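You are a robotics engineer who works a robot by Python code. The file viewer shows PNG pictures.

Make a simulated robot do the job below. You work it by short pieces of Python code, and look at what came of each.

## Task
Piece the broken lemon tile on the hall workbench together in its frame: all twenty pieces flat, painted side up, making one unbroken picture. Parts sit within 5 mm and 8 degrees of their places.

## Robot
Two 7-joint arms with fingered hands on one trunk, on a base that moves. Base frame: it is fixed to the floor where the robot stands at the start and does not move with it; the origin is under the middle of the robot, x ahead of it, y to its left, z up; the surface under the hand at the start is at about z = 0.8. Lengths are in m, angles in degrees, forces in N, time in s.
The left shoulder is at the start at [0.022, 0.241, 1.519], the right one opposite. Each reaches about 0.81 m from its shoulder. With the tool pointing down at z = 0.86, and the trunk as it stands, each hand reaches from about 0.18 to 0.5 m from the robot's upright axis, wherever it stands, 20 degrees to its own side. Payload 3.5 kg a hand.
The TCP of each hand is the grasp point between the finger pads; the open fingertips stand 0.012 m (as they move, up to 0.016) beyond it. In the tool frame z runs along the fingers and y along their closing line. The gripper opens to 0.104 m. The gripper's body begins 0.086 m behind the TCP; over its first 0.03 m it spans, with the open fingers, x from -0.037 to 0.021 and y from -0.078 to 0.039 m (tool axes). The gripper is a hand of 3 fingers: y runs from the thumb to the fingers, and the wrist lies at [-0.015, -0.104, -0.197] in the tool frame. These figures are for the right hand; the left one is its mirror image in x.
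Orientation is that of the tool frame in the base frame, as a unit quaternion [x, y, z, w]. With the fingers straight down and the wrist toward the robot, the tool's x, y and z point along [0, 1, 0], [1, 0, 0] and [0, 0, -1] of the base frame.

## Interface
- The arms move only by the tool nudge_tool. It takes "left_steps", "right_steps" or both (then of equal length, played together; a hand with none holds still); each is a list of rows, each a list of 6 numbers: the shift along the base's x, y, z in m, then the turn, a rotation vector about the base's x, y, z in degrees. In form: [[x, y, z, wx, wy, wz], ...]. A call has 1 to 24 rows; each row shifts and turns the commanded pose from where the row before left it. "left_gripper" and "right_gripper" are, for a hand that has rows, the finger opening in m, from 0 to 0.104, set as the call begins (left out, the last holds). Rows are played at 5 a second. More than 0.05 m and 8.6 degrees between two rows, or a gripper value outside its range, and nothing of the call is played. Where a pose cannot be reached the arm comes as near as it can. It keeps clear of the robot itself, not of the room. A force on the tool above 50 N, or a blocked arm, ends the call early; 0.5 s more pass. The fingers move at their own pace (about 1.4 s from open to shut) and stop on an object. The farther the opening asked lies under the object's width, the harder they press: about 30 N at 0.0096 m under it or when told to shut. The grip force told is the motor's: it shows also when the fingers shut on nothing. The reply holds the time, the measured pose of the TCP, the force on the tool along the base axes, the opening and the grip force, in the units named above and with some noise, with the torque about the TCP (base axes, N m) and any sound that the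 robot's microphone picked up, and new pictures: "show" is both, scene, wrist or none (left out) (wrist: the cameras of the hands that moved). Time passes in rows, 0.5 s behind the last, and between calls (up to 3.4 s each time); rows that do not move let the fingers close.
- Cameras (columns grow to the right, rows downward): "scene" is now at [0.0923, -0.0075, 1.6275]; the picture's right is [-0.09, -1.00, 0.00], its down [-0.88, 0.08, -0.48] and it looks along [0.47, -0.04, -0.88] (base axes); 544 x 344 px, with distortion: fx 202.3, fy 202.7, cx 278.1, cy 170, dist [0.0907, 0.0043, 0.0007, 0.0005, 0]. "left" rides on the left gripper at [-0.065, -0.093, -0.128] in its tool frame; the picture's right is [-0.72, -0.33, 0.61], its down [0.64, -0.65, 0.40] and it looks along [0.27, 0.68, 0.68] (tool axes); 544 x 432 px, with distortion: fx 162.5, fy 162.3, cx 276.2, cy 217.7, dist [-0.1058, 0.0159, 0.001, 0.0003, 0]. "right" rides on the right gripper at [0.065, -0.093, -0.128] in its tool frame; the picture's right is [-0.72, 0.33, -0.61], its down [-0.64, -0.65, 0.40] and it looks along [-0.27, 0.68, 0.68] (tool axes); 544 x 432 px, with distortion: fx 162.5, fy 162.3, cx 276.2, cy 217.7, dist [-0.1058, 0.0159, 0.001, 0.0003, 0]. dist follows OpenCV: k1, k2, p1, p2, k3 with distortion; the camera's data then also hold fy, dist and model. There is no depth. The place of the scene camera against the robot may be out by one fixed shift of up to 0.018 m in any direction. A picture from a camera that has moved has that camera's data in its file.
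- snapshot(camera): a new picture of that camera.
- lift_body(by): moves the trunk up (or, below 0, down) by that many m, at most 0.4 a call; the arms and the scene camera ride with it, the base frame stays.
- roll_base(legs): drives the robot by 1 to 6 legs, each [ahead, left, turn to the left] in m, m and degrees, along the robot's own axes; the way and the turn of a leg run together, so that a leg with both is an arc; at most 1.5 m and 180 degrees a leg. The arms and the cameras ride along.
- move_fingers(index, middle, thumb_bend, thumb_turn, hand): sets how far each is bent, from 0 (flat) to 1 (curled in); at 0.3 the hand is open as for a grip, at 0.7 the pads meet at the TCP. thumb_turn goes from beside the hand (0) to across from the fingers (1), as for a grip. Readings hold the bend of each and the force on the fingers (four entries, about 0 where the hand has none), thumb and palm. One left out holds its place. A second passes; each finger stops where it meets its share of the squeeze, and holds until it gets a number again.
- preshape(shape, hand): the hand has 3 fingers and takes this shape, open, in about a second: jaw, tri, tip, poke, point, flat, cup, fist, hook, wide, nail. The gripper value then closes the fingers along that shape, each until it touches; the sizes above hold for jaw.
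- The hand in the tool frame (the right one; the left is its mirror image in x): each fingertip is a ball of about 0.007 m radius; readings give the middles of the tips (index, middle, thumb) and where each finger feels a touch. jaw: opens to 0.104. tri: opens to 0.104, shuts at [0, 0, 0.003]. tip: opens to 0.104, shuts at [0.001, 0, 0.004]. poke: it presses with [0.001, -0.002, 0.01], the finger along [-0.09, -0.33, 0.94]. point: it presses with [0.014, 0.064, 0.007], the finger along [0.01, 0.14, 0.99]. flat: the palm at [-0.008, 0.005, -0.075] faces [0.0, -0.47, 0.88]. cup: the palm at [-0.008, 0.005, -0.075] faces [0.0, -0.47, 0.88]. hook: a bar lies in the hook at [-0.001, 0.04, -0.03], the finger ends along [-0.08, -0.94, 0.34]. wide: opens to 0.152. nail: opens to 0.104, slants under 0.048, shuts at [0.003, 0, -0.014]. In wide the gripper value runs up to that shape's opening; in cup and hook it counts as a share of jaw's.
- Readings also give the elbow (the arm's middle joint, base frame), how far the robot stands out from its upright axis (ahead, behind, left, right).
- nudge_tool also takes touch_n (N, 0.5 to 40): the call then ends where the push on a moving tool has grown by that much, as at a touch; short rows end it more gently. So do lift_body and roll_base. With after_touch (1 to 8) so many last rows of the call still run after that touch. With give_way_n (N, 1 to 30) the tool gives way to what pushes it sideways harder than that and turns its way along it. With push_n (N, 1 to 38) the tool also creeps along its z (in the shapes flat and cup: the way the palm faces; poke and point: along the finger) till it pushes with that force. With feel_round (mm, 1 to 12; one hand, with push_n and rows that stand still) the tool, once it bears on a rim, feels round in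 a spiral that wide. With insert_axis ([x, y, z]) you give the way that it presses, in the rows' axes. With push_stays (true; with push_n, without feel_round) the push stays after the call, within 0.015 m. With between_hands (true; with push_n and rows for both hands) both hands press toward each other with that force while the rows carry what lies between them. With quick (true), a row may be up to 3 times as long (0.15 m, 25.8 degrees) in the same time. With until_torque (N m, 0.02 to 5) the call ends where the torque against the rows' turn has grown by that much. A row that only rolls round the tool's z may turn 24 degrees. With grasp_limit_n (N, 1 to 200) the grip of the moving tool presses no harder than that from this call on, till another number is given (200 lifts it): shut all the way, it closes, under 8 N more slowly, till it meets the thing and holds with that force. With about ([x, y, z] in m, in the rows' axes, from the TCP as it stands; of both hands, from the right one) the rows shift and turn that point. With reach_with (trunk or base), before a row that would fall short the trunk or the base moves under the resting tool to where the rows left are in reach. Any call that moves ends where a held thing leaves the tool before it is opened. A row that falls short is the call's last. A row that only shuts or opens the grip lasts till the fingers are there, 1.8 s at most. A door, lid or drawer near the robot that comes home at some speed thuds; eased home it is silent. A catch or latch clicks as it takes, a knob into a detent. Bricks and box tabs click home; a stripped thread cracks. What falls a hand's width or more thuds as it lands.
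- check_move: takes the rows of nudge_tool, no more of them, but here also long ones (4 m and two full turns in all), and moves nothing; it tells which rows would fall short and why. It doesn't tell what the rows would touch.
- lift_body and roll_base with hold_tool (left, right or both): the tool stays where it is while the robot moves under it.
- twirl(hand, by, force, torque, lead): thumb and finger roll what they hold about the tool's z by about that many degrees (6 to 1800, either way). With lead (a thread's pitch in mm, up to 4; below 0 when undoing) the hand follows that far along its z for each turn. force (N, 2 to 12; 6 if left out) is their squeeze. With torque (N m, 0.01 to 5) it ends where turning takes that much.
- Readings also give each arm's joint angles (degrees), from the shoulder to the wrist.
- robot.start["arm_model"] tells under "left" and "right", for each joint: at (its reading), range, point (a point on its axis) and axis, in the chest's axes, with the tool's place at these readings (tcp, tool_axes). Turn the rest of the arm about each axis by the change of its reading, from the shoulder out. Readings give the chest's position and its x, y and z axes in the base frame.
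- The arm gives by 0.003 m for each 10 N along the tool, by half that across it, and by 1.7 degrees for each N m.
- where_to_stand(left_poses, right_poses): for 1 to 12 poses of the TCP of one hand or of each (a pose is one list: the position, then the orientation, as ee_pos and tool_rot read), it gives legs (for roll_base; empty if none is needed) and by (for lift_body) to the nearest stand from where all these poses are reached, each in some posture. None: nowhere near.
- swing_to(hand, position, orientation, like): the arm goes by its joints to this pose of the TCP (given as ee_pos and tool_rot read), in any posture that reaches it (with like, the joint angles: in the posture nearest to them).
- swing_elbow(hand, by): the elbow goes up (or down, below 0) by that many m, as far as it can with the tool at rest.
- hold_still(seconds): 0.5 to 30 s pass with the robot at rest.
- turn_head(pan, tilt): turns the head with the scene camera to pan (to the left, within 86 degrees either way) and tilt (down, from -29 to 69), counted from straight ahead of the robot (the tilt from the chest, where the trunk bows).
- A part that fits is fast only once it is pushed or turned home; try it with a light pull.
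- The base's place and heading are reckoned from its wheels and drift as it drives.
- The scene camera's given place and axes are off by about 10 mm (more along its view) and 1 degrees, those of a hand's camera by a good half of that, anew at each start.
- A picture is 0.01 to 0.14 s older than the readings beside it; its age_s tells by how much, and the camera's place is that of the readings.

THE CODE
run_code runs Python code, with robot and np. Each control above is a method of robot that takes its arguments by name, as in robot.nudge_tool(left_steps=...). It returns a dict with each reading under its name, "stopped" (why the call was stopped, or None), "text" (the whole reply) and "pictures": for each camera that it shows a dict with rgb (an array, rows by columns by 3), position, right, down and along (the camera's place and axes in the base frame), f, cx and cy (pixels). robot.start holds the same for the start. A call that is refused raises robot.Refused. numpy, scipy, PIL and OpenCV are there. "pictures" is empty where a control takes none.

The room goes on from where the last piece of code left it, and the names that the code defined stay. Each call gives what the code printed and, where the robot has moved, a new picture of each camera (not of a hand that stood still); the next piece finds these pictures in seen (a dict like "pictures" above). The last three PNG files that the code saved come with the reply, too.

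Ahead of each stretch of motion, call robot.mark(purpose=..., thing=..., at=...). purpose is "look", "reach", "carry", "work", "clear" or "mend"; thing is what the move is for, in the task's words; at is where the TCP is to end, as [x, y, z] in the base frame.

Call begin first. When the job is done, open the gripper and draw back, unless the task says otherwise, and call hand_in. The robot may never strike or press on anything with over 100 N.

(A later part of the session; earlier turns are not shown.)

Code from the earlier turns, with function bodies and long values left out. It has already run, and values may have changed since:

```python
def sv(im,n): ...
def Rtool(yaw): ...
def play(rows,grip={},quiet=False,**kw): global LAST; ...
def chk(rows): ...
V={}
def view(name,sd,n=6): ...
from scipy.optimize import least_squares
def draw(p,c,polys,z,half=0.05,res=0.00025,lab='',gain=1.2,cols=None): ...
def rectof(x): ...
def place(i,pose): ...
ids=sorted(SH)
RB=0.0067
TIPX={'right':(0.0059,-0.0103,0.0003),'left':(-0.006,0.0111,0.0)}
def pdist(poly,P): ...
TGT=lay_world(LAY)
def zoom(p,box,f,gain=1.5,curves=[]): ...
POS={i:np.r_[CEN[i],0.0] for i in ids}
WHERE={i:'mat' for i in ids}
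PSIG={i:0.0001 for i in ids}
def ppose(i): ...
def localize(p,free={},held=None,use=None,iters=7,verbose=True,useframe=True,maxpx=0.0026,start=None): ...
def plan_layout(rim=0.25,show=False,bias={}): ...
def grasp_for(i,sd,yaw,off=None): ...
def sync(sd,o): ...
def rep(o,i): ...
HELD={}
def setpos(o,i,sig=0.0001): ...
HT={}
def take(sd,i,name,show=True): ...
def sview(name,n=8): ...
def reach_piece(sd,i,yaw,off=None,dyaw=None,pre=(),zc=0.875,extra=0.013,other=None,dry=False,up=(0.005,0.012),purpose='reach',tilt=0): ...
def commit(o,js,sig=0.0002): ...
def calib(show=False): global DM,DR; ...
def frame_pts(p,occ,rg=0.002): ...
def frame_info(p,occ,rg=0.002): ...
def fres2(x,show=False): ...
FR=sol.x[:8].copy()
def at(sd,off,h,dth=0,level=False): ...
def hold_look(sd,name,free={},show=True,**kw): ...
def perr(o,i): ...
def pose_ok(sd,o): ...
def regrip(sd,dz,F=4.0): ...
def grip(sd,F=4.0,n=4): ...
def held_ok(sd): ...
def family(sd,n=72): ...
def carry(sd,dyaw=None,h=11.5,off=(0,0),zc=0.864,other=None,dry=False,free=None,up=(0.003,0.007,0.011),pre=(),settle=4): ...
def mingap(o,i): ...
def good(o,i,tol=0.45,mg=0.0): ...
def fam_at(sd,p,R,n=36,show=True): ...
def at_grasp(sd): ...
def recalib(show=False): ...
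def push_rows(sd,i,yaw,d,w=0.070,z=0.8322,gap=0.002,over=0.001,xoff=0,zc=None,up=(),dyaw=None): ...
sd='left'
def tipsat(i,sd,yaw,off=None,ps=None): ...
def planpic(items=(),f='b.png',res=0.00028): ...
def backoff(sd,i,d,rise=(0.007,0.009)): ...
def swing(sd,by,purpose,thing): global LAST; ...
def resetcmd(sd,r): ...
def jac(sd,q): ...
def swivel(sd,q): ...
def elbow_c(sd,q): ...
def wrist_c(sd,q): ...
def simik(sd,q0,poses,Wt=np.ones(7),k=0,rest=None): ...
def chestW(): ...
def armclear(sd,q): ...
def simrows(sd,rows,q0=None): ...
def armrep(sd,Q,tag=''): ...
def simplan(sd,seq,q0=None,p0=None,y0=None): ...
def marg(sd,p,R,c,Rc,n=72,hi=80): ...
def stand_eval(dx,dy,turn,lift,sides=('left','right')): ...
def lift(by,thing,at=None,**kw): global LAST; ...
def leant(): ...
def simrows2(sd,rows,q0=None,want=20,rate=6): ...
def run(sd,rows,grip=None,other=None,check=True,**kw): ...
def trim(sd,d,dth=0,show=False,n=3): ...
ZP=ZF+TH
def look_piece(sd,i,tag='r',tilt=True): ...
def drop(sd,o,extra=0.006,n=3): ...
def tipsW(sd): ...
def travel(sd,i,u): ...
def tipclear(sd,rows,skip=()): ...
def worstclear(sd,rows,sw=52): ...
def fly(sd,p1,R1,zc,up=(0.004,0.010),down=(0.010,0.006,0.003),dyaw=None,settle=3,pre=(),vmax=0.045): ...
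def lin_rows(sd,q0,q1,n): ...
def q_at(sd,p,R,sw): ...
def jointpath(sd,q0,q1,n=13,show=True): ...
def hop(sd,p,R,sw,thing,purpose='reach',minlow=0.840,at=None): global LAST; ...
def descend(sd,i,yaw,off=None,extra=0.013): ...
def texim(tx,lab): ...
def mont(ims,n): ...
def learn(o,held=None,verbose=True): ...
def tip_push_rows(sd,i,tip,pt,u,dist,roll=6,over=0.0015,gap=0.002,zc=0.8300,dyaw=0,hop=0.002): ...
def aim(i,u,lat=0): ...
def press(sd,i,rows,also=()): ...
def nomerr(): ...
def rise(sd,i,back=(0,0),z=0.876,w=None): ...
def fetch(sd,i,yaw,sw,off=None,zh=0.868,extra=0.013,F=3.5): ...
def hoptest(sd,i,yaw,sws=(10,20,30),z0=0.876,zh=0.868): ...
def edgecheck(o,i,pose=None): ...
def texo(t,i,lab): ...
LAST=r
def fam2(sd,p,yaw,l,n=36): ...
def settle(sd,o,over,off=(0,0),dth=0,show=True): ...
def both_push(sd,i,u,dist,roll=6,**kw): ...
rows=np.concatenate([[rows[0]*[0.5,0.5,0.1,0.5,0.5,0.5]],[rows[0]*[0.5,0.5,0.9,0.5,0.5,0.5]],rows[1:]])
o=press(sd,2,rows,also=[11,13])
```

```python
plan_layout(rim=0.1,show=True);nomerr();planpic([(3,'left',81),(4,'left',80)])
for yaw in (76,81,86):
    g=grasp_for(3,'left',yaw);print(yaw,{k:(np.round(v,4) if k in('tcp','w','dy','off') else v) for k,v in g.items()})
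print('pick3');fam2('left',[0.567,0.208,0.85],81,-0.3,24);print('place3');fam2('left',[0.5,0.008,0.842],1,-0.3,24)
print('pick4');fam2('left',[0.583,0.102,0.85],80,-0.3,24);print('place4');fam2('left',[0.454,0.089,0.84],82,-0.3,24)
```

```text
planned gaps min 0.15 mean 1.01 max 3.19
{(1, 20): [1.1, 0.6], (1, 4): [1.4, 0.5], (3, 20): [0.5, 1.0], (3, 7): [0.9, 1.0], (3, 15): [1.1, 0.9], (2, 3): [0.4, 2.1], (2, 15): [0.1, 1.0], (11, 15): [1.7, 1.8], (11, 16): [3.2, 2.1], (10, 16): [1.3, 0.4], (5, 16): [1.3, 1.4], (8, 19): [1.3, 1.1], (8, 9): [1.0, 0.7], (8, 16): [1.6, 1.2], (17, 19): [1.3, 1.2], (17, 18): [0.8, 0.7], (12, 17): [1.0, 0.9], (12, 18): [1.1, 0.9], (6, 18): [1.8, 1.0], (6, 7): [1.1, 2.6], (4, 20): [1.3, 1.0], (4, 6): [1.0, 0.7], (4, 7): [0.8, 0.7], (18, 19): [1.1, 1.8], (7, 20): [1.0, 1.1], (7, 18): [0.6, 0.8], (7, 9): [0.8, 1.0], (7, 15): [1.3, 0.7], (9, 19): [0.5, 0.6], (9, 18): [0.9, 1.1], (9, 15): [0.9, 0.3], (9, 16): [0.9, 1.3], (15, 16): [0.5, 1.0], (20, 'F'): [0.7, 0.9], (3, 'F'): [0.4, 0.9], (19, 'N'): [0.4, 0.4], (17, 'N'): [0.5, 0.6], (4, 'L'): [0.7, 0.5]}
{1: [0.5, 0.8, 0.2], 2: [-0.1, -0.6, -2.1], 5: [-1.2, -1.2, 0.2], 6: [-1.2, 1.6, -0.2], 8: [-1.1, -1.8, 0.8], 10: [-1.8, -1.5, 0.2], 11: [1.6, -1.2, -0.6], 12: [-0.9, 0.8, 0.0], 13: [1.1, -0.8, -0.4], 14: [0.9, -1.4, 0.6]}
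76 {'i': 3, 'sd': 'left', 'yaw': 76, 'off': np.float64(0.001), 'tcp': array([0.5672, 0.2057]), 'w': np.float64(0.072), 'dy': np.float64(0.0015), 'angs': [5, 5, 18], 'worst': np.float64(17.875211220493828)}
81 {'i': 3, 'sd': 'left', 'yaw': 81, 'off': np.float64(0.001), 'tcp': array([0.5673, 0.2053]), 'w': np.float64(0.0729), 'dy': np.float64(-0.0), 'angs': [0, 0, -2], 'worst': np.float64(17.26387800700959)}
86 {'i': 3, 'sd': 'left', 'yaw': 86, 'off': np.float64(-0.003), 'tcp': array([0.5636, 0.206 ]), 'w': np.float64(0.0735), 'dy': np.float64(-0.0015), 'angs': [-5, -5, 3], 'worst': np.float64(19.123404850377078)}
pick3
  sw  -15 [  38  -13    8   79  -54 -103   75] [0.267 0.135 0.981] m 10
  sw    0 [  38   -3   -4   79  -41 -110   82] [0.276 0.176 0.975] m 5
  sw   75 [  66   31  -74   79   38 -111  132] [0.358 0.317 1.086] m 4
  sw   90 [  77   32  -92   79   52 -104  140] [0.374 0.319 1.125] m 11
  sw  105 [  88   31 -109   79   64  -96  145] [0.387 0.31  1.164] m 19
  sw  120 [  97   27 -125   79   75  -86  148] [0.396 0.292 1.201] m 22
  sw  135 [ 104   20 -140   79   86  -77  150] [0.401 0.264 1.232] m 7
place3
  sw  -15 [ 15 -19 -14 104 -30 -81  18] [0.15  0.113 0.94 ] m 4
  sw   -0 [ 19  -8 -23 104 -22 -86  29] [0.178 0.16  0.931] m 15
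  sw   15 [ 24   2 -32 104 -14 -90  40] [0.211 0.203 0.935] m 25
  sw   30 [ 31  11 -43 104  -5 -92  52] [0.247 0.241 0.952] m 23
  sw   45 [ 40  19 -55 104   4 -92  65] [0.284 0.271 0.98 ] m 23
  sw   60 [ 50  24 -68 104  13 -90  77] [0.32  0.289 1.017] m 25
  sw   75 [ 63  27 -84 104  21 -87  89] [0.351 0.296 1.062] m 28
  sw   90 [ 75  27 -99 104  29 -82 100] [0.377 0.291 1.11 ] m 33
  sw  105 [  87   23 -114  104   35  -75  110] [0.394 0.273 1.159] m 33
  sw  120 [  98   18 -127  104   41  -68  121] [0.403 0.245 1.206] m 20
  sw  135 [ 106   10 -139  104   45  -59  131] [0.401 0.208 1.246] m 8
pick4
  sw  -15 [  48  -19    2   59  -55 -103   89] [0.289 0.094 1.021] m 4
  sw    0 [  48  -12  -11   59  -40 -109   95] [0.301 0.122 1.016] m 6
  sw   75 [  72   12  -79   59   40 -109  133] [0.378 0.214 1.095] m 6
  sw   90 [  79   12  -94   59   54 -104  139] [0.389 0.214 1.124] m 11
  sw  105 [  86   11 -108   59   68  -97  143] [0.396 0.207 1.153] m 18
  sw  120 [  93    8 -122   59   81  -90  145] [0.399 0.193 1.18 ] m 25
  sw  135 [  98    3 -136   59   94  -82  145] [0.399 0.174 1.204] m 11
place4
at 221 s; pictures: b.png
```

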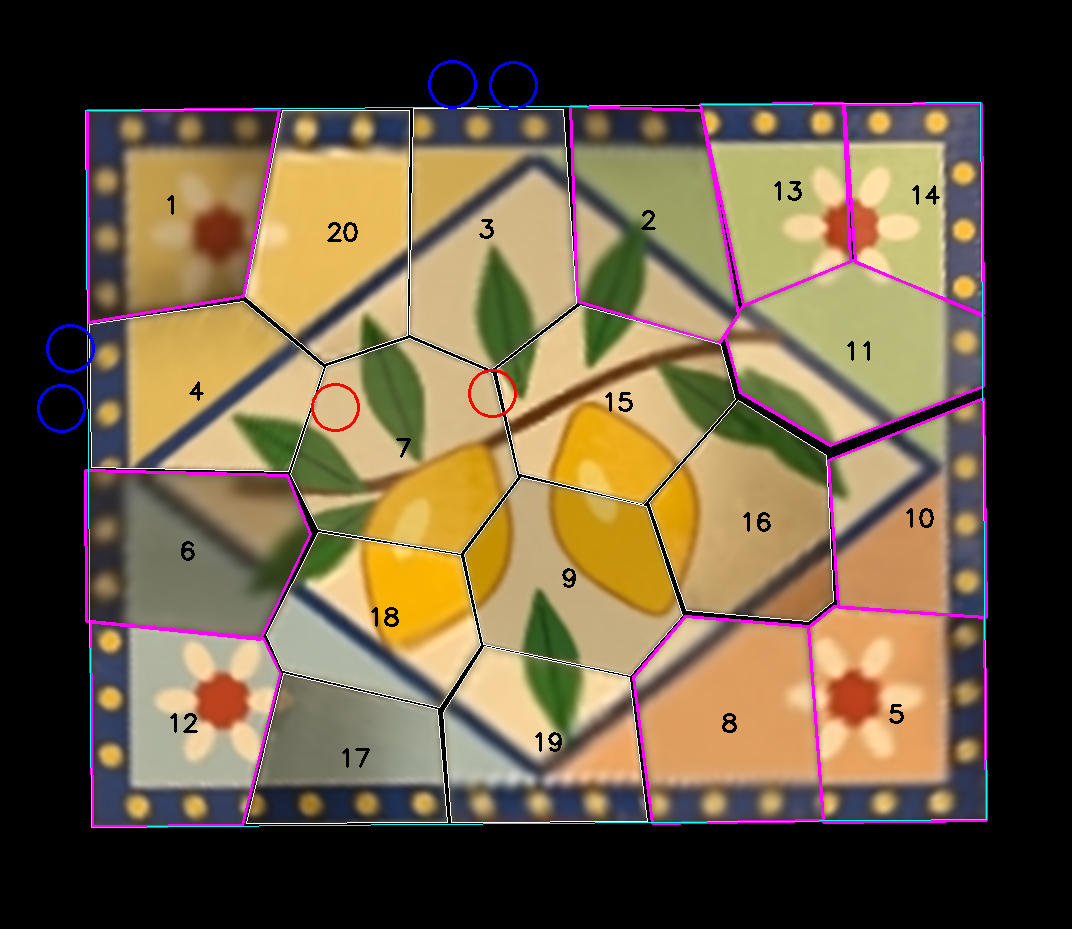

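```python
for i,ys in ((3,(-12,-9,-6,-3)),(4,(-108,-104,-100,-96))):
    for yaw in ys:
        g=grasp_for(i,'left',yaw);T=[g['tcp']+Rtool(yaw)[:2,:2]@[TIPX['left'][k],(g['w']/2+0.0065+RB)*(1 if k<2 else -1)] for k in range(3)]
        print(i,yaw,{k:(np.round(v,4) if k in('tcp','w','dy','off') else v) for k,v in g.items() if k not in('i','sd','yaw')},'lip %.1f'%((0.615-max(t[0] for t in T)-RB)*1e3),np.round(T,3).tolist())
print('pick3');fam2('left',[0.567,0.208,0.85],-7,-0.3,24);print('place3');fam2('left',[0.5,0.008,0.842],-87,-0.3,24)
print('pick4');fam2('left',[0.583,0.102,0.83],-102,-0.3,24);print('place4');fam2('left',[0.454,0.089,0.84],-100,-0.3,24)
for z0 in (0.88,0.92,0.96): print(z0);hoptest(sd,3,-7,sws=(0,15),z0=z0,zh=0.90)
```

```text
3 -12 {'off': np.float64(0.001), 'tcp': array([0.5673, 0.207 ]), 'w': np.float64(0.0448), 'dy': np.float64(0.0021), 'angs': [7, 7, -2], 'worst': np.float64(7.073876726127681)} lip 3.9 [[0.601, 0.194], [0.604, 0.21], [0.532, 0.214]]
3 -9 {'off': np.float64(0.001), 'tcp': array([0.5673, 0.2071]), 'w': np.float64(0.0448), 'dy': np.float64(0.0012), 'angs': [4, 4, 1], 'worst': np.float64(4.073876726127681)} lip 4.1 [[0.601, 0.196], [0.604, 0.212], [0.532, 0.213]]
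3 -6 {'off': np.float64(0.001), 'tcp': array([0.5673, 0.2071]), 'w': np.float64(0.0449), 'dy': np.float64(0.0003), 'angs': [1, 1, 4], 'worst': np.float64(3.9135797657940574)} lip 4.4 [[0.602, 0.197], [0.604, 0.214], [0.532, 0.211]]
3 -3 {'off': np.float64(0.001), 'tcp': array([0.5673, 0.2071]), 'w': np.float64(0.0452), 'dy': np.float64(-0.0006), 'angs': [-2, -2, 7], 'worst': np.float64(6.913579765794055)} lip 4.7 [[0.603, 0.199], [0.604, 0.216], [0.532, 0.209]]
4 -108 {'off': np.float64(0.001), 'tcp': array([0.5819, 0.1028]), 'w': np.float64(0.0629), 'dy': np.float64(-0.0007), 'angs': [-2, -2, -17], 'worst': np.float64(17.015504801426605)} lip 12.6 [[0.562, 0.062], [0.579, 0.057], [0.596, 0.145]]
4 -104 {'off': np.float64(0.001), 'tcp': array([0.5817, 0.1023]), 'w': np.float64(0.0626), 'dy': np.float64(-0.0019), 'angs': [-6, -6, -13], 'worst': np.float64(13.015504801426601)} lip 15.8 [[0.565, 0.061], [0.582, 0.056], [0.592, 0.145]]
4 -100 {'off': np.float64(0.001), 'tcp': array([0.5816, 0.1018]), 'w': np.float64(0.0627), 'dy': np.float64(-0.0031), 'angs': [-10, -10, -9], 'worst': np.float64(10.226087352687127)} lip 18.9 [[0.568, 0.059], [0.585, 0.056], [0.589, 0.146]]
4 -96 {'off': np.float64(0.002), 'tcp': array([0.5806, 0.1015]), 'w': np.float64(0.0627), 'dy': np.float64(-0.0042), 'angs': [-14, -3, -5], 'worst': np.float64(14.22608735268713)} lip 21.3 [[0.57, 0.058], [0.587, 0.056], [0.585, 0.146]]
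pick3
  sw  -30 [ 30 -17  31 104  -8 -82 -31] [0.223 0.129 0.957] m 6
  sw  -15 [ 25  -7  20 104  -1 -83 -19] [0.214 0.18  0.939] m 16
  sw    0 [ 22   4  10 104   6 -82  -6] [0.21  0.234 0.934] m 27
  sw   15 [ 21  15   0 104  13 -80   6] [0.212 0.289 0.942] m 35
  sw   30 [ 22  27 -10 104  19 -77  18] [0.22  0.339 0.962] m 38
  sw   45 [ 26  38 -22 104  25 -73  30] [0.234 0.382 0.993] m 40
  sw   60 [ 33  47 -37 104  29 -67  41] [0.251 0.415 1.033] m 40
  sw   75 [ 46  55 -57 104  33 -61  53] [0.273 0.435 1.079] m 40
  sw   90 [ 66  59 -83 104  35 -54  65] [0.295 0.442 1.129] m 40
  sw  105 [  88   58 -112  104   36  -47   78] [0.319 0.434 1.178] m 35
  sw  120 [ 104   51 -135  104   33  -40   93] [0.34  0.412 1.223] m 12
place3
  sw  -15 [  33  -13    7   87   23 -103  -72] [0.243 0.138 0.964] m 10
  sw   -0 [ 32  -3  -5  87  35 -98 -63] [0.252 0.183 0.958] m 17
  sw   15 [ 34   7 -16  87  46 -91 -54] [0.267 0.227 0.963] m 24
  sw   30 [ 38  16 -28  87  56 -82 -48] [0.284 0.267 0.979] m 33
  sw   45 [ 44  24 -41  87  66 -73 -42] [0.304 0.299 1.005] m 42
  sw   60 [ 52  31 -56  87  75 -63 -39] [0.326 0.323 1.038] m 52
  sw   75 [ 63  35 -74  87  84 -53 -36] [0.346 0.337 1.078] m 57
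  sw   90 [ 75  36 -92  87  95 -42 -36] [0.365 0.338 1.12 ] m 55
  sw  105 [  87   34 -110   87  108  -31  -40] [0.381 0.328 1.162] m 37
  sw  120 [  97   30 -127   87  129  -22  -51] [0.392 0.307 1.202] m 20
pick4
  sw -135 [  93   -9  137   47  -92  -78 -134] [0.391 0.15  1.175] m 10
  sw -120 [  88  -13  122   47  -78  -84 -134] [0.384 0.136 1.158] m 10
  sw -105 [  83  -15  107   47  -65  -90 -132] [0.376 0.128 1.138] m 8
  sw  -90 [  77  -16   92   47  -51  -95 -128] [0.368 0.126 1.116] m 7
  sw  -75 [  71  -15   76   47  -36  -99 -124] [0.36  0.13  1.095] m 8
  sw  -60 [  66  -13   61   47  -22 -102 -118] [0.353 0.139 1.075] m 10
  sw  -45 [  61  -10   46   47   -7 -104 -112] [0.348 0.154 1.058] m 11
  sw  -30 [  57   -5   32   47    8 -104 -106] [0.344 0.172 1.045] m 11
  sw  -15 [  55    0   18   47   24 -102 -100] [0.342 0.194 1.037] m 13
  sw    0 [ 54   5   4  47  38 -99 -95] [0.342 0.217 1.034] m 16
  sw   15 [ 54  11 -10  47  52 -94 -90] [0.345 0.239 1.038] m 21
  sw   30 [ 56  17 -24  47  66 -89 -87] [0.349 0.26  1.046] m 26
  sw   45 [ 59  21 -39  47  80 -83 -85] [0.354 0.278 1.06 ] m 32
  sw   60 [ 64  25 -55  47  93 -77 -85] [0.361 0.292 1.077] m 38
  sw   75 [ 69  28 -71  47 107 -71 -86] [0.369 0.3   1.097] m 44
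  sw   90 [ 76  29 -88  47 122 -65 -89] [0.377 0.302 1.119] m 42
  sw  105 [  82   28 -105   47  138  -61  -93] [0.385 0.298 1.14 ] m 26
  sw  120 [  88   26 -122   47  154  -57  -99] [0.392 0.289 1.16 ] m 10
place4
  sw    0 [  26    2    4   96   42 -113  -77] [0.227 0.217 0.942] m 2
  sw   15 [  26   13   -7   96   54 -104  -69] [0.235 0.267 0.948] m 11
  sw   30 [ 29  23 -18  96  64 -94 -63] [0.248 0.313 0.966] m 21
  sw   45 [ 34  33 -31  96  74 -83 -58] [0.265 0.352 0.995] m 32
  sw   60 [ 42  41 -46  96  83 -72 -56] [0.285 0.381 1.032] m 43
  sw   75 [ 55  47 -66  96  92 -60 -55] [0.306 0.399 1.075] m 48
  sw   90 [ 70  50 -88  96 103 -49 -57] [0.328 0.403 1.122] m 48
  sw  105 [  86   48 -111   96  116  -38  -63] [0.349 0.394 1.168] m 36
  sw  120 [ 100   43 -131   96  136  -29  -75] [0.367 0.372 1.21 ] m 16
0.88
  arm: wall 150 mm, bench 38 mm, joint margin 8 (j6), |j6|min 92, end elbow [0.232 0.234 0.941] sw -0
   sw 0 [ 26.   5.  10. 109.   6. -92.  -5.] low 0.850 high 0.941 xmax 0.573
  arm: wall 94 mm, bench 46 mm, joint margin 8 (j6), |j6|min 90, end elbow [0.234 0.291 0.949] sw 15
   sw 15 [ 25.  17.   1. 109.  14. -90.   7.] low 0.840 high 0.904 xmax 0.567
0.92
  arm: wall 150 mm, bench 38 mm, joint margin 4 (j6), |j6|min 92, end elbow [0.232 0.234 0.941] sw -0
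   sw 0 [ 26.   5.  10. 109.   6. -92.  -5.] low 0.886 high 0.959 xmax 0.574
  arm: wall 94 mm, bench 46 mm, joint margin 4 (j6), |j6|min 90, end elbow [0.234 0.291 0.949] sw 15
   sw 15 [ 25.  17.   1. 109.  14. -90.   7.] low 0.874 high 0.922 xmax 0.567
0.96
  arm: wall 150 mm, bench 38 mm, joint margin 0 (j6), |j6|min 92, end elbow [0.232 0.234 0.941] sw -0
   sw 0 [ 26.   5.  10. 109.   6. -92.  -5.] low 0.888 high 0.976 xmax 0.574
  arm: wall 94 mm, bench 46 mm, joint margin 0 (j6), |j6|min 90, end elbow [0.234 0.291 0.949] sw 15
   sw 15 [ 25.  17.   1. 109.  14. -90.   7.] low 0.888 high 0.960 xmax 0.567
at 221 s; pictures: none, as the robot has not moved
```

```python
for off in (-0.001,0,0.001,0.002):
    g=grasp_for(3,'left',81,off);print(off,g['angs'],round(g['w'],4))
pre=[[-0.0015,0.003,0,0,0,0]]
rows=reach_piece(sd,3,81,off=0.0008,zc=0.862,pre=pre,up=(0.005,0.009),extra=0.012,dry=True)
d,z,m=armrep(sd,simrows(sd,rows));armrep(sd,simrows2(sd,rows))
if d>0.03 and m>5:
    o=reach_piece(sd,3,81,off=0.0008,zc=0.862,pre=pre,up=(0.005,0.009),extra=0.012);learn(o)
    if pose_ok(sd,o): o=grip(sd,F=4.0);print(held_ok(sd));edgecheck(o,3)
```

```text
-0.001 [0, 0, 16] 0.0727
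0 [0, 0, 7] 0.0729
0.001 [0, 0, -2] 0.0729
0.002 [0, 0, -10] 0.0728
{'i': 3, 'sd': 'left', 'yaw': 81, 'off': np.float64(0.0008), 'tcp': array([0.5671, 0.2054]), 'w': np.float64(0.0729), 'dy': np.float64(-0.0), 'angs': [0, 0, 0], 'worst': np.float64(15.687552255916412)}
clear mm {3: (4.6, 14), 13: (4.7, 0), 14: (4.7, 0)} rows 20
every row is in reach
left fingertips at the last pose, as now bent (base frame): [[0.629, 0.218, 0.821], [0.612, 0.218, 0.821], [0.624, 0.155, 0.822]]
  arm: wall 75 mm, bench 133 mm, joint margin 10 (j6), |j6|min 94, end elbow [0.386 0.303 1.143] sw 103
  arm: wall 86 mm, bench 133 mm, joint margin 9 (j7), |j6|min 88, end elbow [0.394 0.292 1.168] sw 114
{'i': 3, 'sd': 'left', 'yaw': 81, 'off': np.float64(0.0008), 'tcp': array([0.5671, 0.2054]), 'w': np.float64(0.0729), 'dy': np.float64(-0.0), 'angs': [0, 0, 0], 'worst': np.float64(15.687552255916412)}
clear mm {3: (4.6, 14), 13: (4.7, 0), 14: (4.7, 0)} rows 20
  arm: wall 75 mm, bench 133 mm, joint margin 10 (j6), |j6|min 94, end elbow [0.386 0.303 1.143] sw 103
  arm: wall 86 mm, bench 133 mm, joint margin 9 (j7), |j6|min 88, end elbow [0.394 0.292 1.168] sw 114
left t 225.2 stop None pos [0.57   0.2072 0.8258] err mm [-0.3  0.4  0.8] rot err [-0.11 -0.12 -0.08] yaw 81.1 
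   F [0.5, -0.2, 1.2] w 0.0872 g 0.1 q [83.2, 30.3, -105.6, 76.5, 60.0, -95.4, 144.3] elb [0.384 0.306 1.143] 
   tips [[-0.0059, 0.0501, 0.0036], [0.0108, 0.049, 0.004], [-0.0004, -0.0498, 0.0027]] ff [0.0, 0.0, 0.0, 0.0, 0.1, 0.0] chest [ 0.0409 -0.0087  1.216 ]
cam shift [-0.93 -0.92 -0.04] [-0.1  -0.01  0.07] sig [0.35 0.34 0.43] step 0.004 frame ([0, 0, 0, 20], np.float64(0.06))
  1[-0.0,0.3,0.1d r0.15 f0.5] 3[-0.2,0.0,-0.2d r0.10 f0.8] 4[0.0,-0.0,-0.0d r0.20 f0.8]
tool error mm [ 0.76 -0.01  1.44] [-0.26 -0.19 -0.08] None
left t 226.5 stop None pos [0.5706 0.2066 0.8242] err mm [ 0.3 -0.2  0.9] rot err [-0.11 -0.12 -0.08] yaw 81.1 
   F [0.0, 0.0, 0.3] w 0.0719 g 3.9 q [83.0, 30.1, -105.6, 76.2, 59.9, -95.2, 144.3] elb [0.385 0.303 1.14 ] 
   tips [[-0.0066, 0.0409, 0.004], [0.0115, 0.0415, 0.0026], [0.0006, -0.0442, 0.0027]] ff [0.9, 0.5, 0.0, 0.0, 1.7, 0.0] chest [ 0.0409 -0.0088  1.216 ]
[[-0.0057, 0.0356, 0.0039], [0.0118, 0.035, 0.0031], [0.0017, -0.0378, 0.0024]]
cam shift [-0.78 -0.54  0.22] [-0.01 -0.12  0.13] sig [0.35 0.34 0.46] step 0.002 frame ([0, 0, 0, 20], np.float64(0.05))
  1[-0.0,0.3,0.1d r0.15 f0.5] 3[-0.4,-1.3,-0.3d r0.09 f0.7] 4[0.0,-0.0,-0.0d r0.20 f0.8]
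in hand [1.99 1.44 2.13] tool [0.5679 0.2051 0.8236]
GRIP NOT OK [0.9, 0.5, 0.0, 0.0, 1.7, 0.0] [[-0.0057, 0.0356, 0.0039], [0.0118, 0.035, 0.0031], [0.0017, -0.0378, 0.0024]]
False
edges out of outline, mm ['2:0.04(22) turn 0.1', '15:-0.01(7)']
at 226 s; pictures: scene, left, a.png
```

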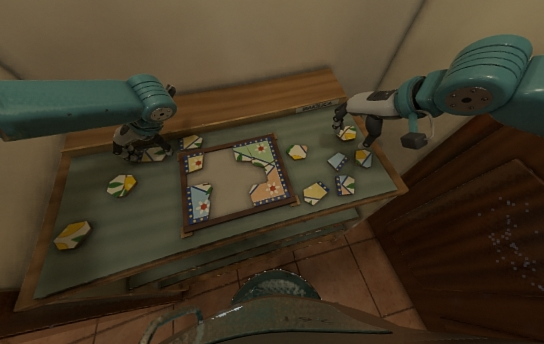

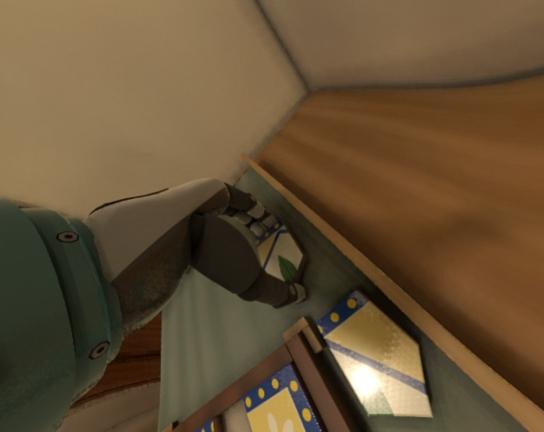

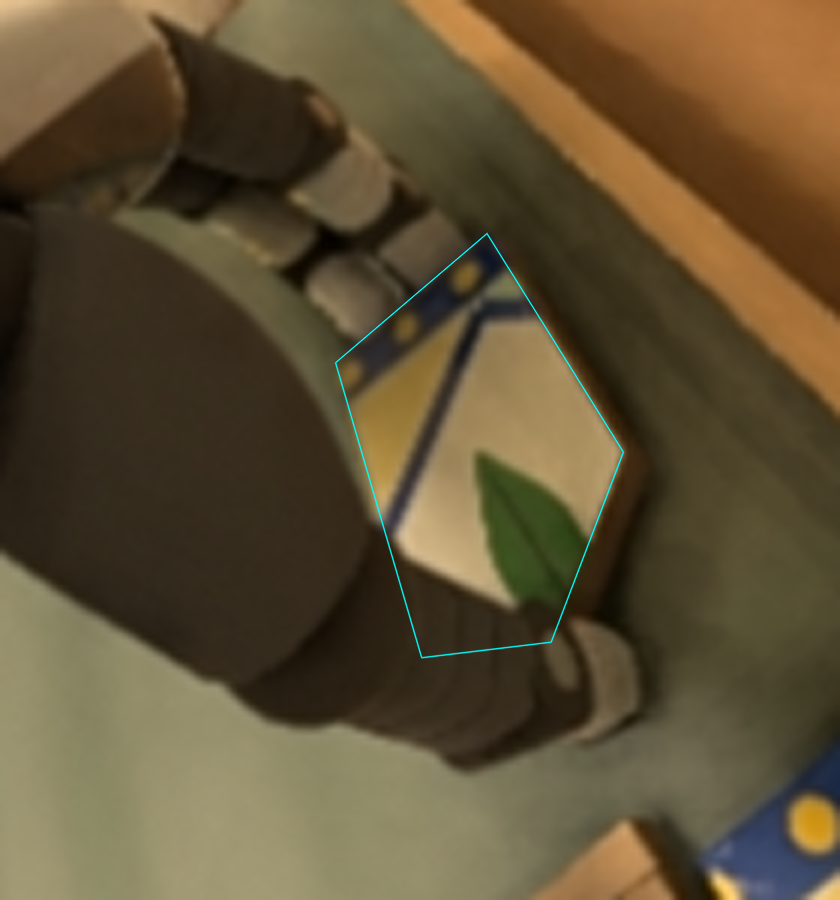

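```python
def firm(sd,F):
    i=HELD[sd][0];r=play({sd:[[0]*6]*2},{sd:0.0},grasp_limit_n=F);print(r.get(sd+'_touch'))
    WHERE[i]='mat';HELD.pop(sd);k='h%d_%d'%(i,len(V));view(k,sd);o=take(sd,i,k);print(held_ok(sd));edgecheck(o,i);return o
o=firm(sd,6.0)
```

```text
left t 227.0 stop None pos [0.5706 0.2069 0.824 ] err mm [0.2 0.1 0.7] rot err [-0.09 -0.01 -0.08] yaw 81.1 
   F [0.6, 0.5, -0.3] w 0.0679 g 6.4 q [82.9, 30.1, -105.6, 76.2, 59.9, -95.2, 144.3] elb [0.383 0.304 1.142] 
   tips [[-0.0056, 0.0404, 0.0041], [0.0098, 0.0402, 0.004], [0.0001, -0.0422, 0.0039]] ff [3.0, 2.0, 0.1, 0.0, 4.7, 0.1] chest [ 0.0409 -0.0087  1.216 ]
[[-0.0052, 0.0344, 0.0037], [0.0104, 0.0345, 0.0038], [0.0026, -0.0385, 0.0026]]
cam shift [-0.86 -0.5   0.03] [-0.02 -0.12  0.13] sig [0.36 0.35 0.47] step 0.006 frame ([0, 0, 0, 20], np.float64(0.07))
  1[-0.0,0.3,0.1d r0.15 f0.5] 3[-0.1,0.3,-0.4d r0.10 f0.6] 4[0.0,-0.0,-0.0d r0.20 f0.8]
in hand [2.02 1.63 1.86] tool [0.5677 0.2052 0.8233]
True
edges out of outline, mm ['2:-0.01(21) turn 0.1', '15:-0.06(8)']
at 227 s; pictures: scene, left, a.png
```

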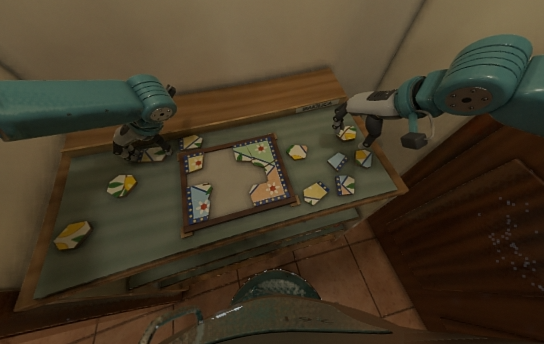

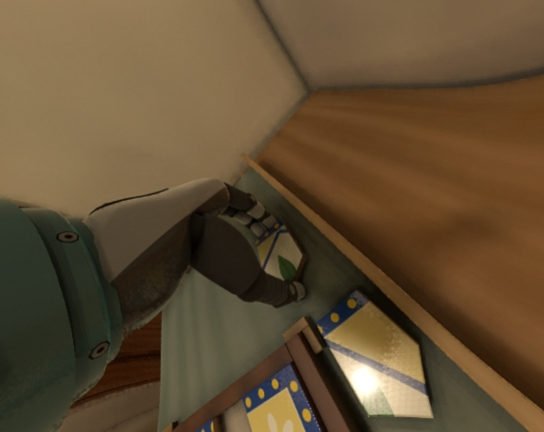

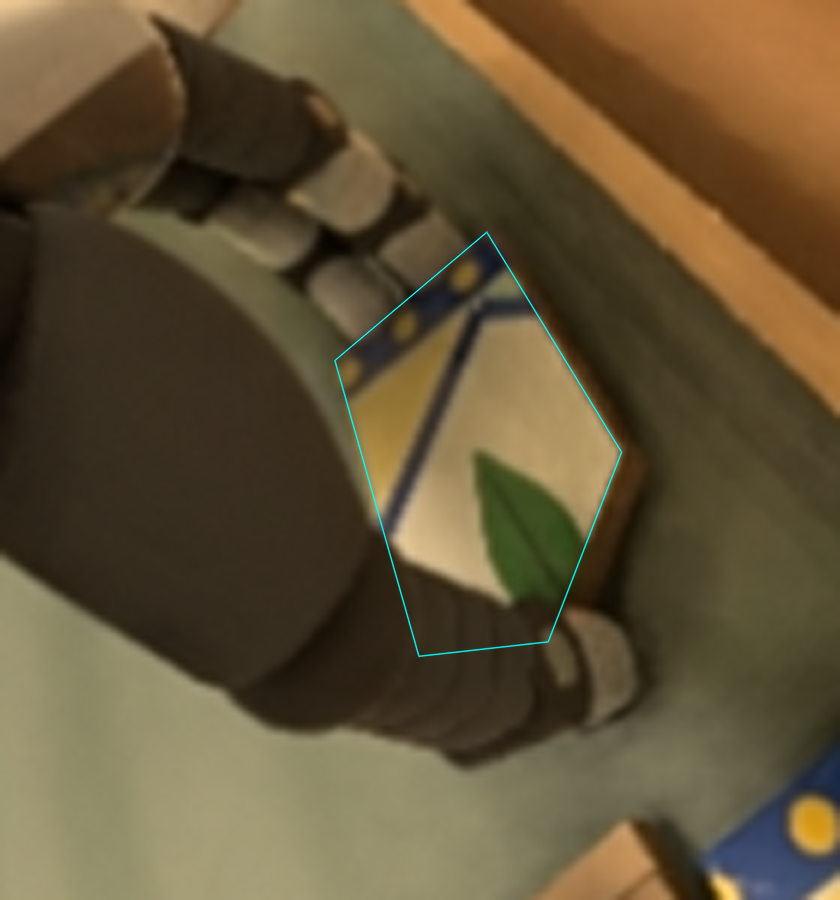

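```python
rows=carry(sd,dyaw=-80,h=12.5,off=(-0.4,1.0),zc=0.866,dry=True);wc=worstclear(sd,rows,90);print(wc)
if wc[0]>0.025: o=carry(sd,dyaw=-80,h=12.5,off=(-0.4,1.0),zc=0.866);edgecheck(o,3)
```

```text
clear mm {2: (2.5, 16)} rows 21
every row is in reach
left fingertips at the last pose, as now bent (base frame): [[0.629, -0.019, 0.84], [0.626, -0.002, 0.84], [0.546, -0.029, 0.84]]
(np.float64(0.0529566329521859), 6, 90)
clear mm {2: (2.5, 16)} rows 21
  arm: wall 60 mm, bench 135 mm, joint margin 17 (j6), |j6|min 74, end elbow [0.398 0.271 1.168] sw 108
  arm: wall 63 mm, bench 135 mm, joint margin 20 (j6), |j6|min 73, end elbow [0.4   0.265 1.179] sw 111
left t 230.4 stop stopped in row 15 (left hand): the held thing left the tool; the commanded pose is now the measured one pos [0.5014 0.0143 0.8601] err mm [ 1.5  5.8 16.4] rot err [ 0.36 -0.02  8.94] yaw 9.9 
   F [0.7, -0.6, -0.4] w 0.0458 g 0.1 q [90.6, 22.3, -113.9, 105.6, 40.7, -81.2, 117.1] elb [0.399 0.268 1.171] 
   tips [[-0.0061, 0.0281, 0.0037], [0.0112, 0.029, 0.0047], [-0.0001, -0.0313, 0.0028]] ff [0.1, 0.0, 0.0, 0.0, 0.1, 0.1] chest [ 0.0415 -0.0088  1.2185]
STOPPED stopped in row 15 (left hand): the held thing left the tool; the commanded pose is now the measured one
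None
Traceback (most recent call last):
  File "code164", line 2, in <module>
    if wc[0]>0.025: o=carry(sd,dyaw=-80,h=12.5,off=(-0.4,1.0),zc=0.866);edgecheck(o,3)
                                                                        ~~~~~~~~~^^^^^
  File "code136", line 2, in edgecheck
    t,R=pose or (o['heldW'] if WHERE[i]=='hand' and 'heldW' in o else o['P'][i]);q=virt(o['cam'],i,t,R,handmask(o['cam']));poly=SH[i]+CEN[i];n,L=normals(poly);out=[]
                                                    ^^^^^^^^^^^^
TypeError: argument of type 'NoneType' is not iterable
at 230 s; pictures: scene, left
```

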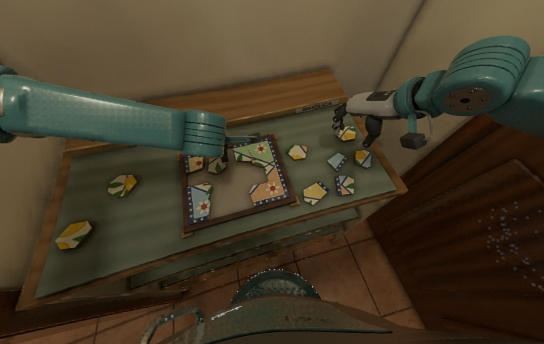

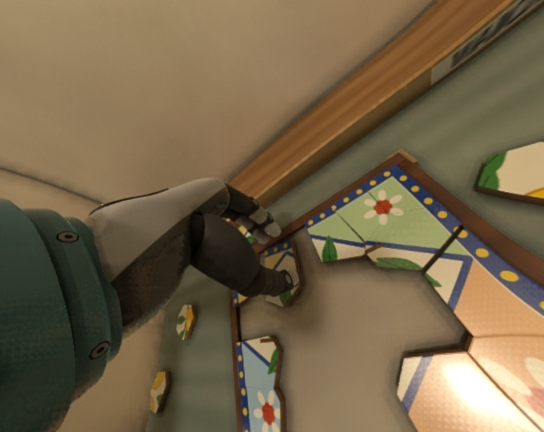

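```python
print(LAST['text'][-700:])
resetcmd('left',LAST);HELD.pop('left');WHERE[3]='hand'
k='f3_%d'%len(V);p=view(k,'left');p['cmd']=None;o=localize(p);sync('left',o)
pr=view(k+'r','right');orr=localize(pr)
q=sview(k+'s')
c=np.array([0.49,0.035])
a=draw(o['cam'],c,[rectof(FR)]+[place(j,POS[j]) for j in ids if WHERE[j]=='frame'],ZP,0.08,0.00022,gain=2.0)
b=draw(orr['cam'],c,[rectof(FR)]+[place(j,POS[j]) for j in ids if WHERE[j]=='frame'],ZP,0.08,0.00022,gain=1.4)
sv(np.concatenate([a,b],1),'a.png');sv(zoom(p,(210,190,350,330),7,2.2),'b.png');sv(zoom(q,(170,120,270,200),10,1.8),'c.png')
```

```text
0.1, 0.0, 0.0, 0.0, 0.0]
right_fingertips: [[0.0063, 0.0326, 0.0041], [-0.0109, 0.0328, 0.0042], [-0.001, -0.0339, 0.0025]]
right_joint angles: [55.8, 64.2, -59.2, 122.4, 60.2, -57.6, 19.3]
right_elbow: [0.2845, -0.6179, 1.1229]
left joints allow a turn about the tool's z of: [70.0, -100.0]
trunk travel left (down, up): [-0.312, 0.442]
robot x, y, heading: [0.0966, -0.1168, 0.4]
stands out: [0.553, 0.24, 0.396, 0.573]
chest position: [0.1406, -0.1177, 1.2185]
chest axes: [[0.993, 0.0051, -0.1179], [-0.0051, 1.0, 0.0001], [0.1179, 0.0006, 0.993]]
head pan, tilt: [-5.3, 61.6]
stops so far: 1
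stopped in row 15 (left hand): the held thing left the tool; the commanded pose is now the measured one
cam shift [-0.41  1.   -0.49] [-0.04 -0.09  0.02] sig [0.21 0.2  0.12] step 0.001 frame ([19, 13, 0, 20], np.float64(0.12))
  2[0.2,-0.1,-0.2d r0.15 f0.9] 6[-0.0,-0.1,-0.1d r0.15 f0.7] 8[-0.1,-0.0,0.1d r0.27 f0.3] 10[0.0,-0.0,-0.1d r0.12 f0.8] 11[-0.1,-0.0,0.1d r0.11 f0.9] 12[-0.1,-0.0,-0.1d r0.14 f0.5] 13[0.1,0.0,-0.1d r0.06 f0.8] 14[0.1,0.0,0.0d r0.07 f0.8] 16[0.0,-0.0,-0.1d r0.04 f0.3]
cam shift [-1.3  -0.46  0.05] [ 0.02 -0.01  0.03] sig [0.24 0.18 0.19] step 0.000 frame ([6, 0, 11, 0], np.float64(0.23))
  2[-0.0,0.0,-0.1d r0.22 f0.8] 5[0.1,0.0,0.0d r0.17 f0.8] 6[0.0,0.0,0.0d r0.18 f0.7] 8[0.1,-0.0,-0.2d r0.09 f0.8] 10[-0.0,0.1,-0.1d r0.19 f0.8] 11[-0.2,0.2,0.2d r0.06 f0.8] 12[0.0,0.0,-0.0d r0.16 f0.8] 13[-0.1,0.1,-0.1d r0.10 f0.7] 14[-0.1,0.1,-0.0d r0.21 f0.7] 16[-0.0,0.0,-0.0d r0.09 f0.8] 17[0.0,-0.0,0.0d r0.21 f0.8] 18[-0.1,-0.1,-0.1d r0.06 f0.8] 19[0.0,-0.0,-0.0d r0.18 f0.8] 20[0.1,-0.0,-0.1d r0.06 f0.9]
at 232 s; pictures: a.png, b.png, c.png
```

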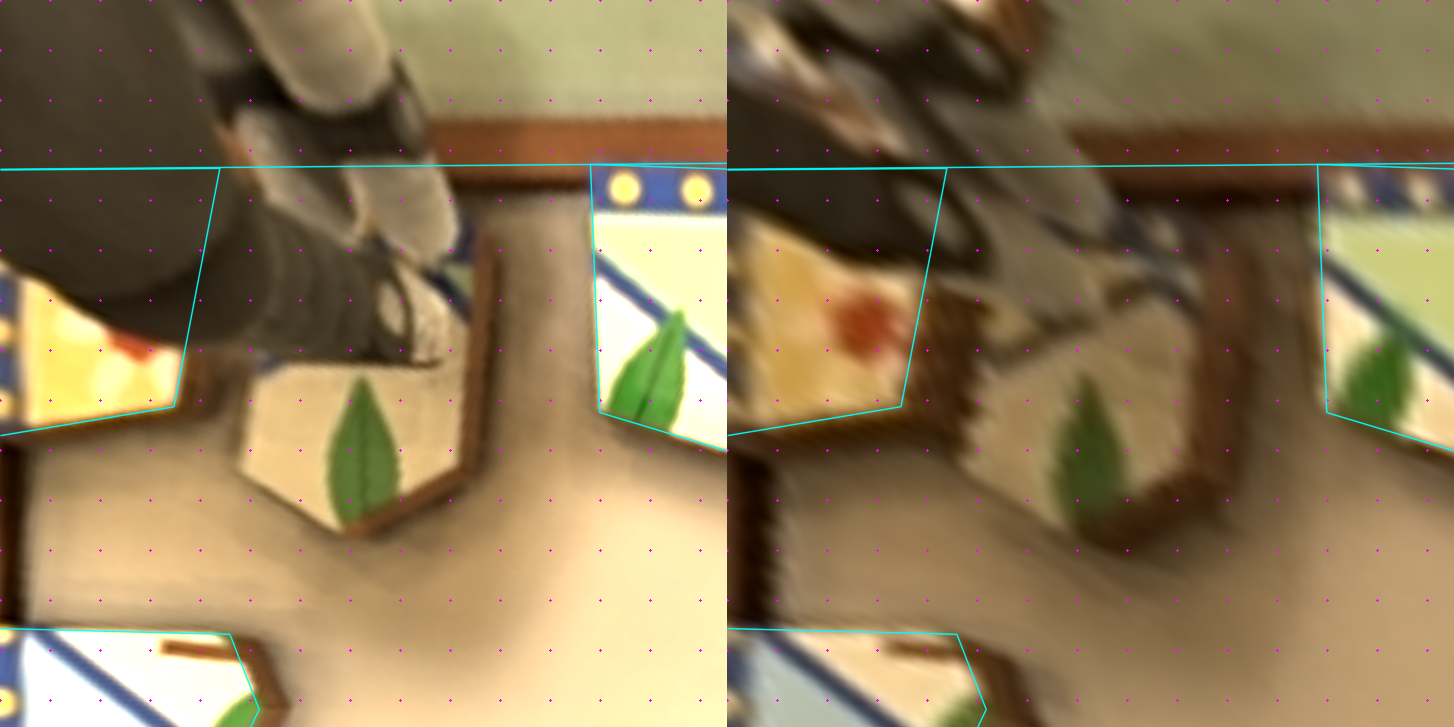

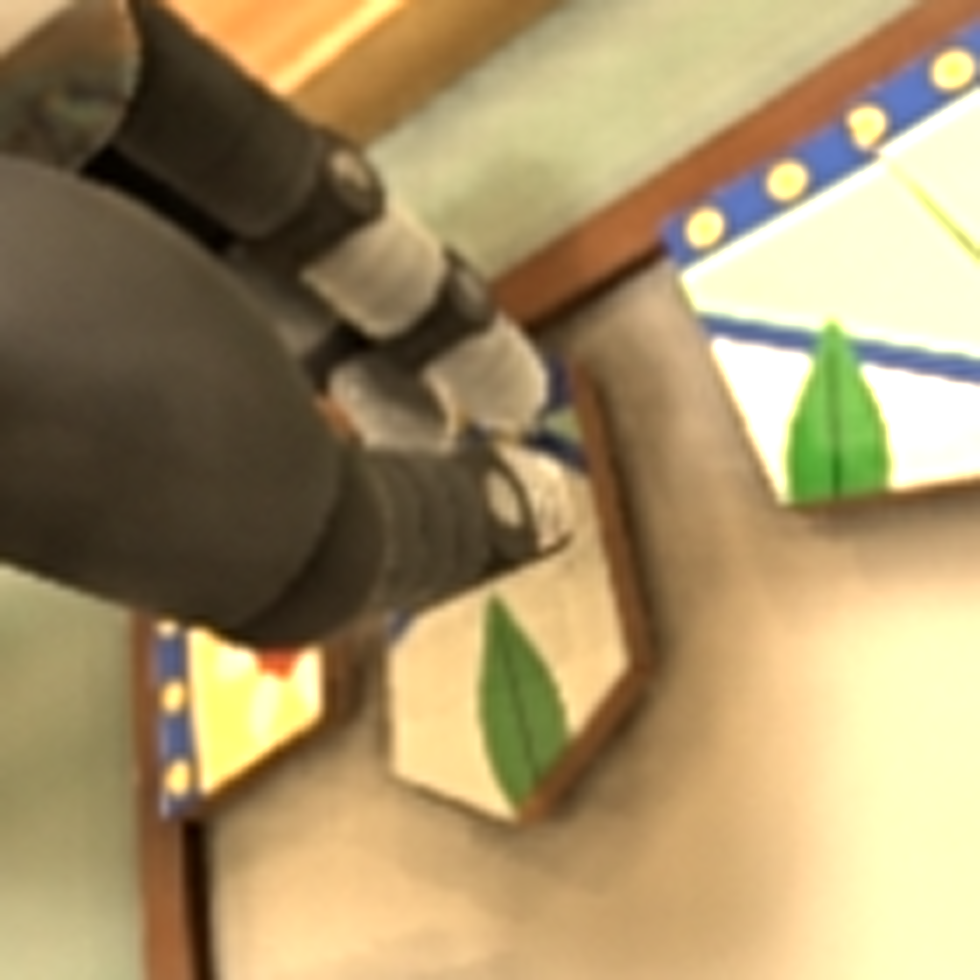

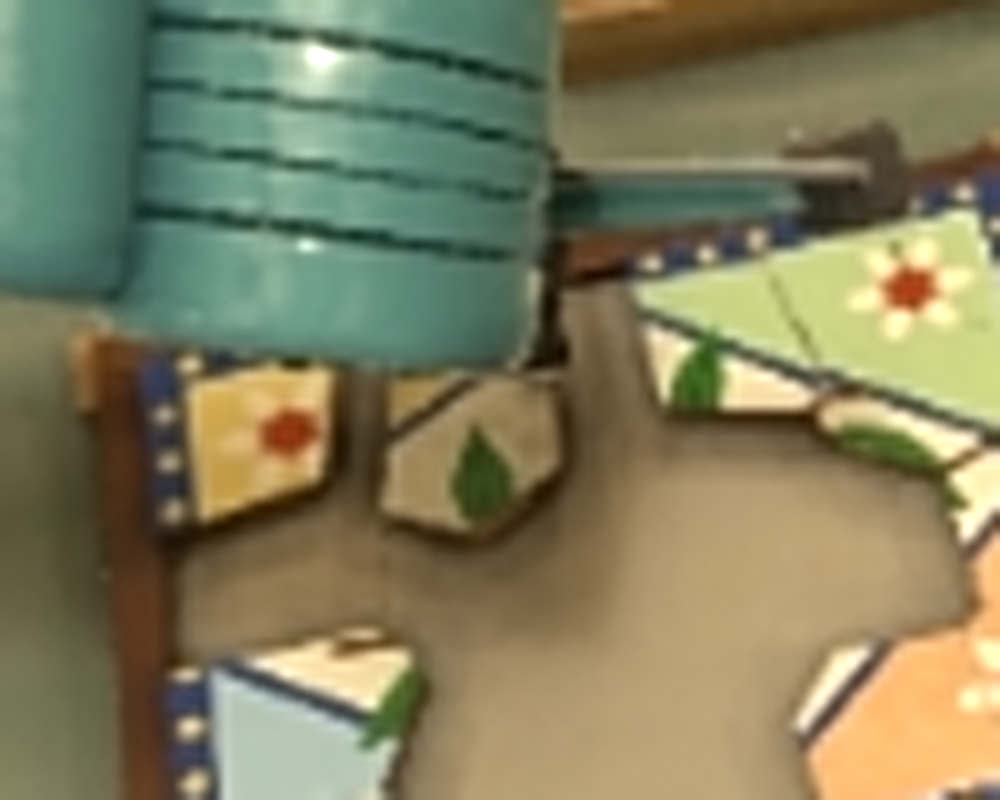

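```python
WHERE[3]='frame';PSIG[3]=0.002;HT.pop(3,None)
POS[3]=np.array([0.4895,0.037,-88.])
for it in range(3):
    o=localize(p,free={3:(0.004,6)},verbose=(it==2));setpos(o,3,0.002)
print(POS[3]);o1=localize(p,free={3:[0.002,0.002,0.002,0.05,0.05,0.05]},verbose=False);rep(o1,3)
orr=localize(pr,free={3:(0.002,3)});edgecheck(o,3);PSIG[3]=0.0003;commit(o,[2])
sv(draw(o['cam'],c,[rectof(FR)]+[place(j,POS[j]) for j in ids if WHERE[j]=='frame']+[place(3,TGT[3])],ZP,0.08,0.00016,gain=1.6),'a.png')
print(np.round(place(3,POS[3]),4),np.round(place(1,POS[1]),4),TGT[3],np.round(tipsW(sd),4))
```

```text
Traceback (most recent call last):
  File "code166", line 4, in <module>
    o=localize(p,free={3:(0.004,6)},verbose=(it==2));setpos(o,3,0.002)
                                                     ~~~~~~^^^^^^^^^^^
  File "code37", line 5, in setpos
    t,R=o['P'][i];POS[i]=np.r_[t[:2],ang(R[:2,0])];PSIG[i]=sig
        ~~~~~~^^^
KeyError: 3
at 232 s; pictures: none, as the robot has not moved
```

```python
pl=place(3,TGT[3]);print(np.round(pl,4))
obs=np.array([[0.4670,0.0626],[0.4530,0.0395],[0.4673,0.0136]])
idx=[np.argmin(np.linalg.norm(pl-q_,axis=1)) for q_ in ([0.470,0.034],[0.461,0.011],[0.479,-0.013])];print(idx)
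sol=least_squares(lambda x:(place(3,x)[idx]-obs).ravel()*1e3,[0.49,0.037,-88]);POS[3]=sol.x;print(sol.x,sol.fun)
o=localize(p,free={3:(0.001,1.5)});orr=localize(pr,free={3:(0.001,1.5)})
sv(draw(o['cam'],c,[rectof(FR)]+[place(j,POS[j]) for j in ids if WHERE[j]=='frame']+[place(3,TGT[3])],ZP,0.08,0.00016,gain=1.6),'a.png')
edgecheck(o,3,ppose(3))
```

```text
[[ 0.533  -0.0127]
 [ 0.4786 -0.0165]
 [ 0.4602  0.0073]
 [ 0.4699  0.0303]
 [ 0.5332  0.0292]]
[np.int64(3), np.int64(2), np.int64(1)]
[  0.492    0.0347 -90.6294] [-0.3709 -1.1458  0.216   0.9036  0.1549  0.2422]
cam shift [-0.41  1.   -0.49] [-0.04 -0.09  0.02] sig [0.21 0.2  0.12] step 0.001 frame ([19, 13, 0, 20], np.float64(0.12))
  2[0.2,-0.1,-0.2d r0.15 f0.9] 6[-0.0,-0.1,-0.1d r0.15 f0.7] 8[-0.1,-0.0,0.1d r0.27 f0.3] 10[0.0,-0.0,-0.1d r0.12 f0.8] 11[-0.1,-0.0,0.1d r0.11 f0.9] 12[-0.1,-0.0,-0.1d r0.14 f0.5] 13[0.1,0.0,-0.1d r0.06 f0.8] 14[0.1,0.0,0.0d r0.07 f0.8] 16[0.0,-0.0,-0.1d r0.04 f0.3]
cam shift [-1.25 -0.44  0.08] [0.01 0.01 0.03] sig [0.24 0.18 0.19] step 0.001 frame ([2, 0, 11, 0], np.float64(0.19))
  2[-0.1,0.0,-0.1d r0.22 f0.8] 3[-0.2,1.0,0.1d r0.26 f0.8] 5[0.1,0.0,0.0d r0.17 f0.8] 6[0.0,0.0,0.0d r0.18 f0.7] 8[0.1,-0.0,-0.2d r0.09 f0.8] 10[-0.0,0.1,-0.1d r0.19 f0.8] 11[-0.2,0.2,0.2d r0.06 f0.8] 12[0.0,0.0,-0.0d r0.16 f0.8] 13[-0.2,0.0,-0.1d r0.10 f0.7] 14[-0.1,0.0,-0.0d r0.22 f0.7] 16[-0.0,0.0,-0.0d r0.09 f0.8] 17[0.0,-0.0,0.0d r0.21 f0.8] 18[-0.1,-0.1,-0.1d r0.06 f0.8] 19[0.0,-0.0,-0.0d r0.18 f0.8] 20[0.1,-0.0,-0.1d r0.06 f0.9]
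edges out of outline, mm ['2:-1.39(14) turn 0.9', '7:0.37(4)']
at 232 s; pictures: a.png
```

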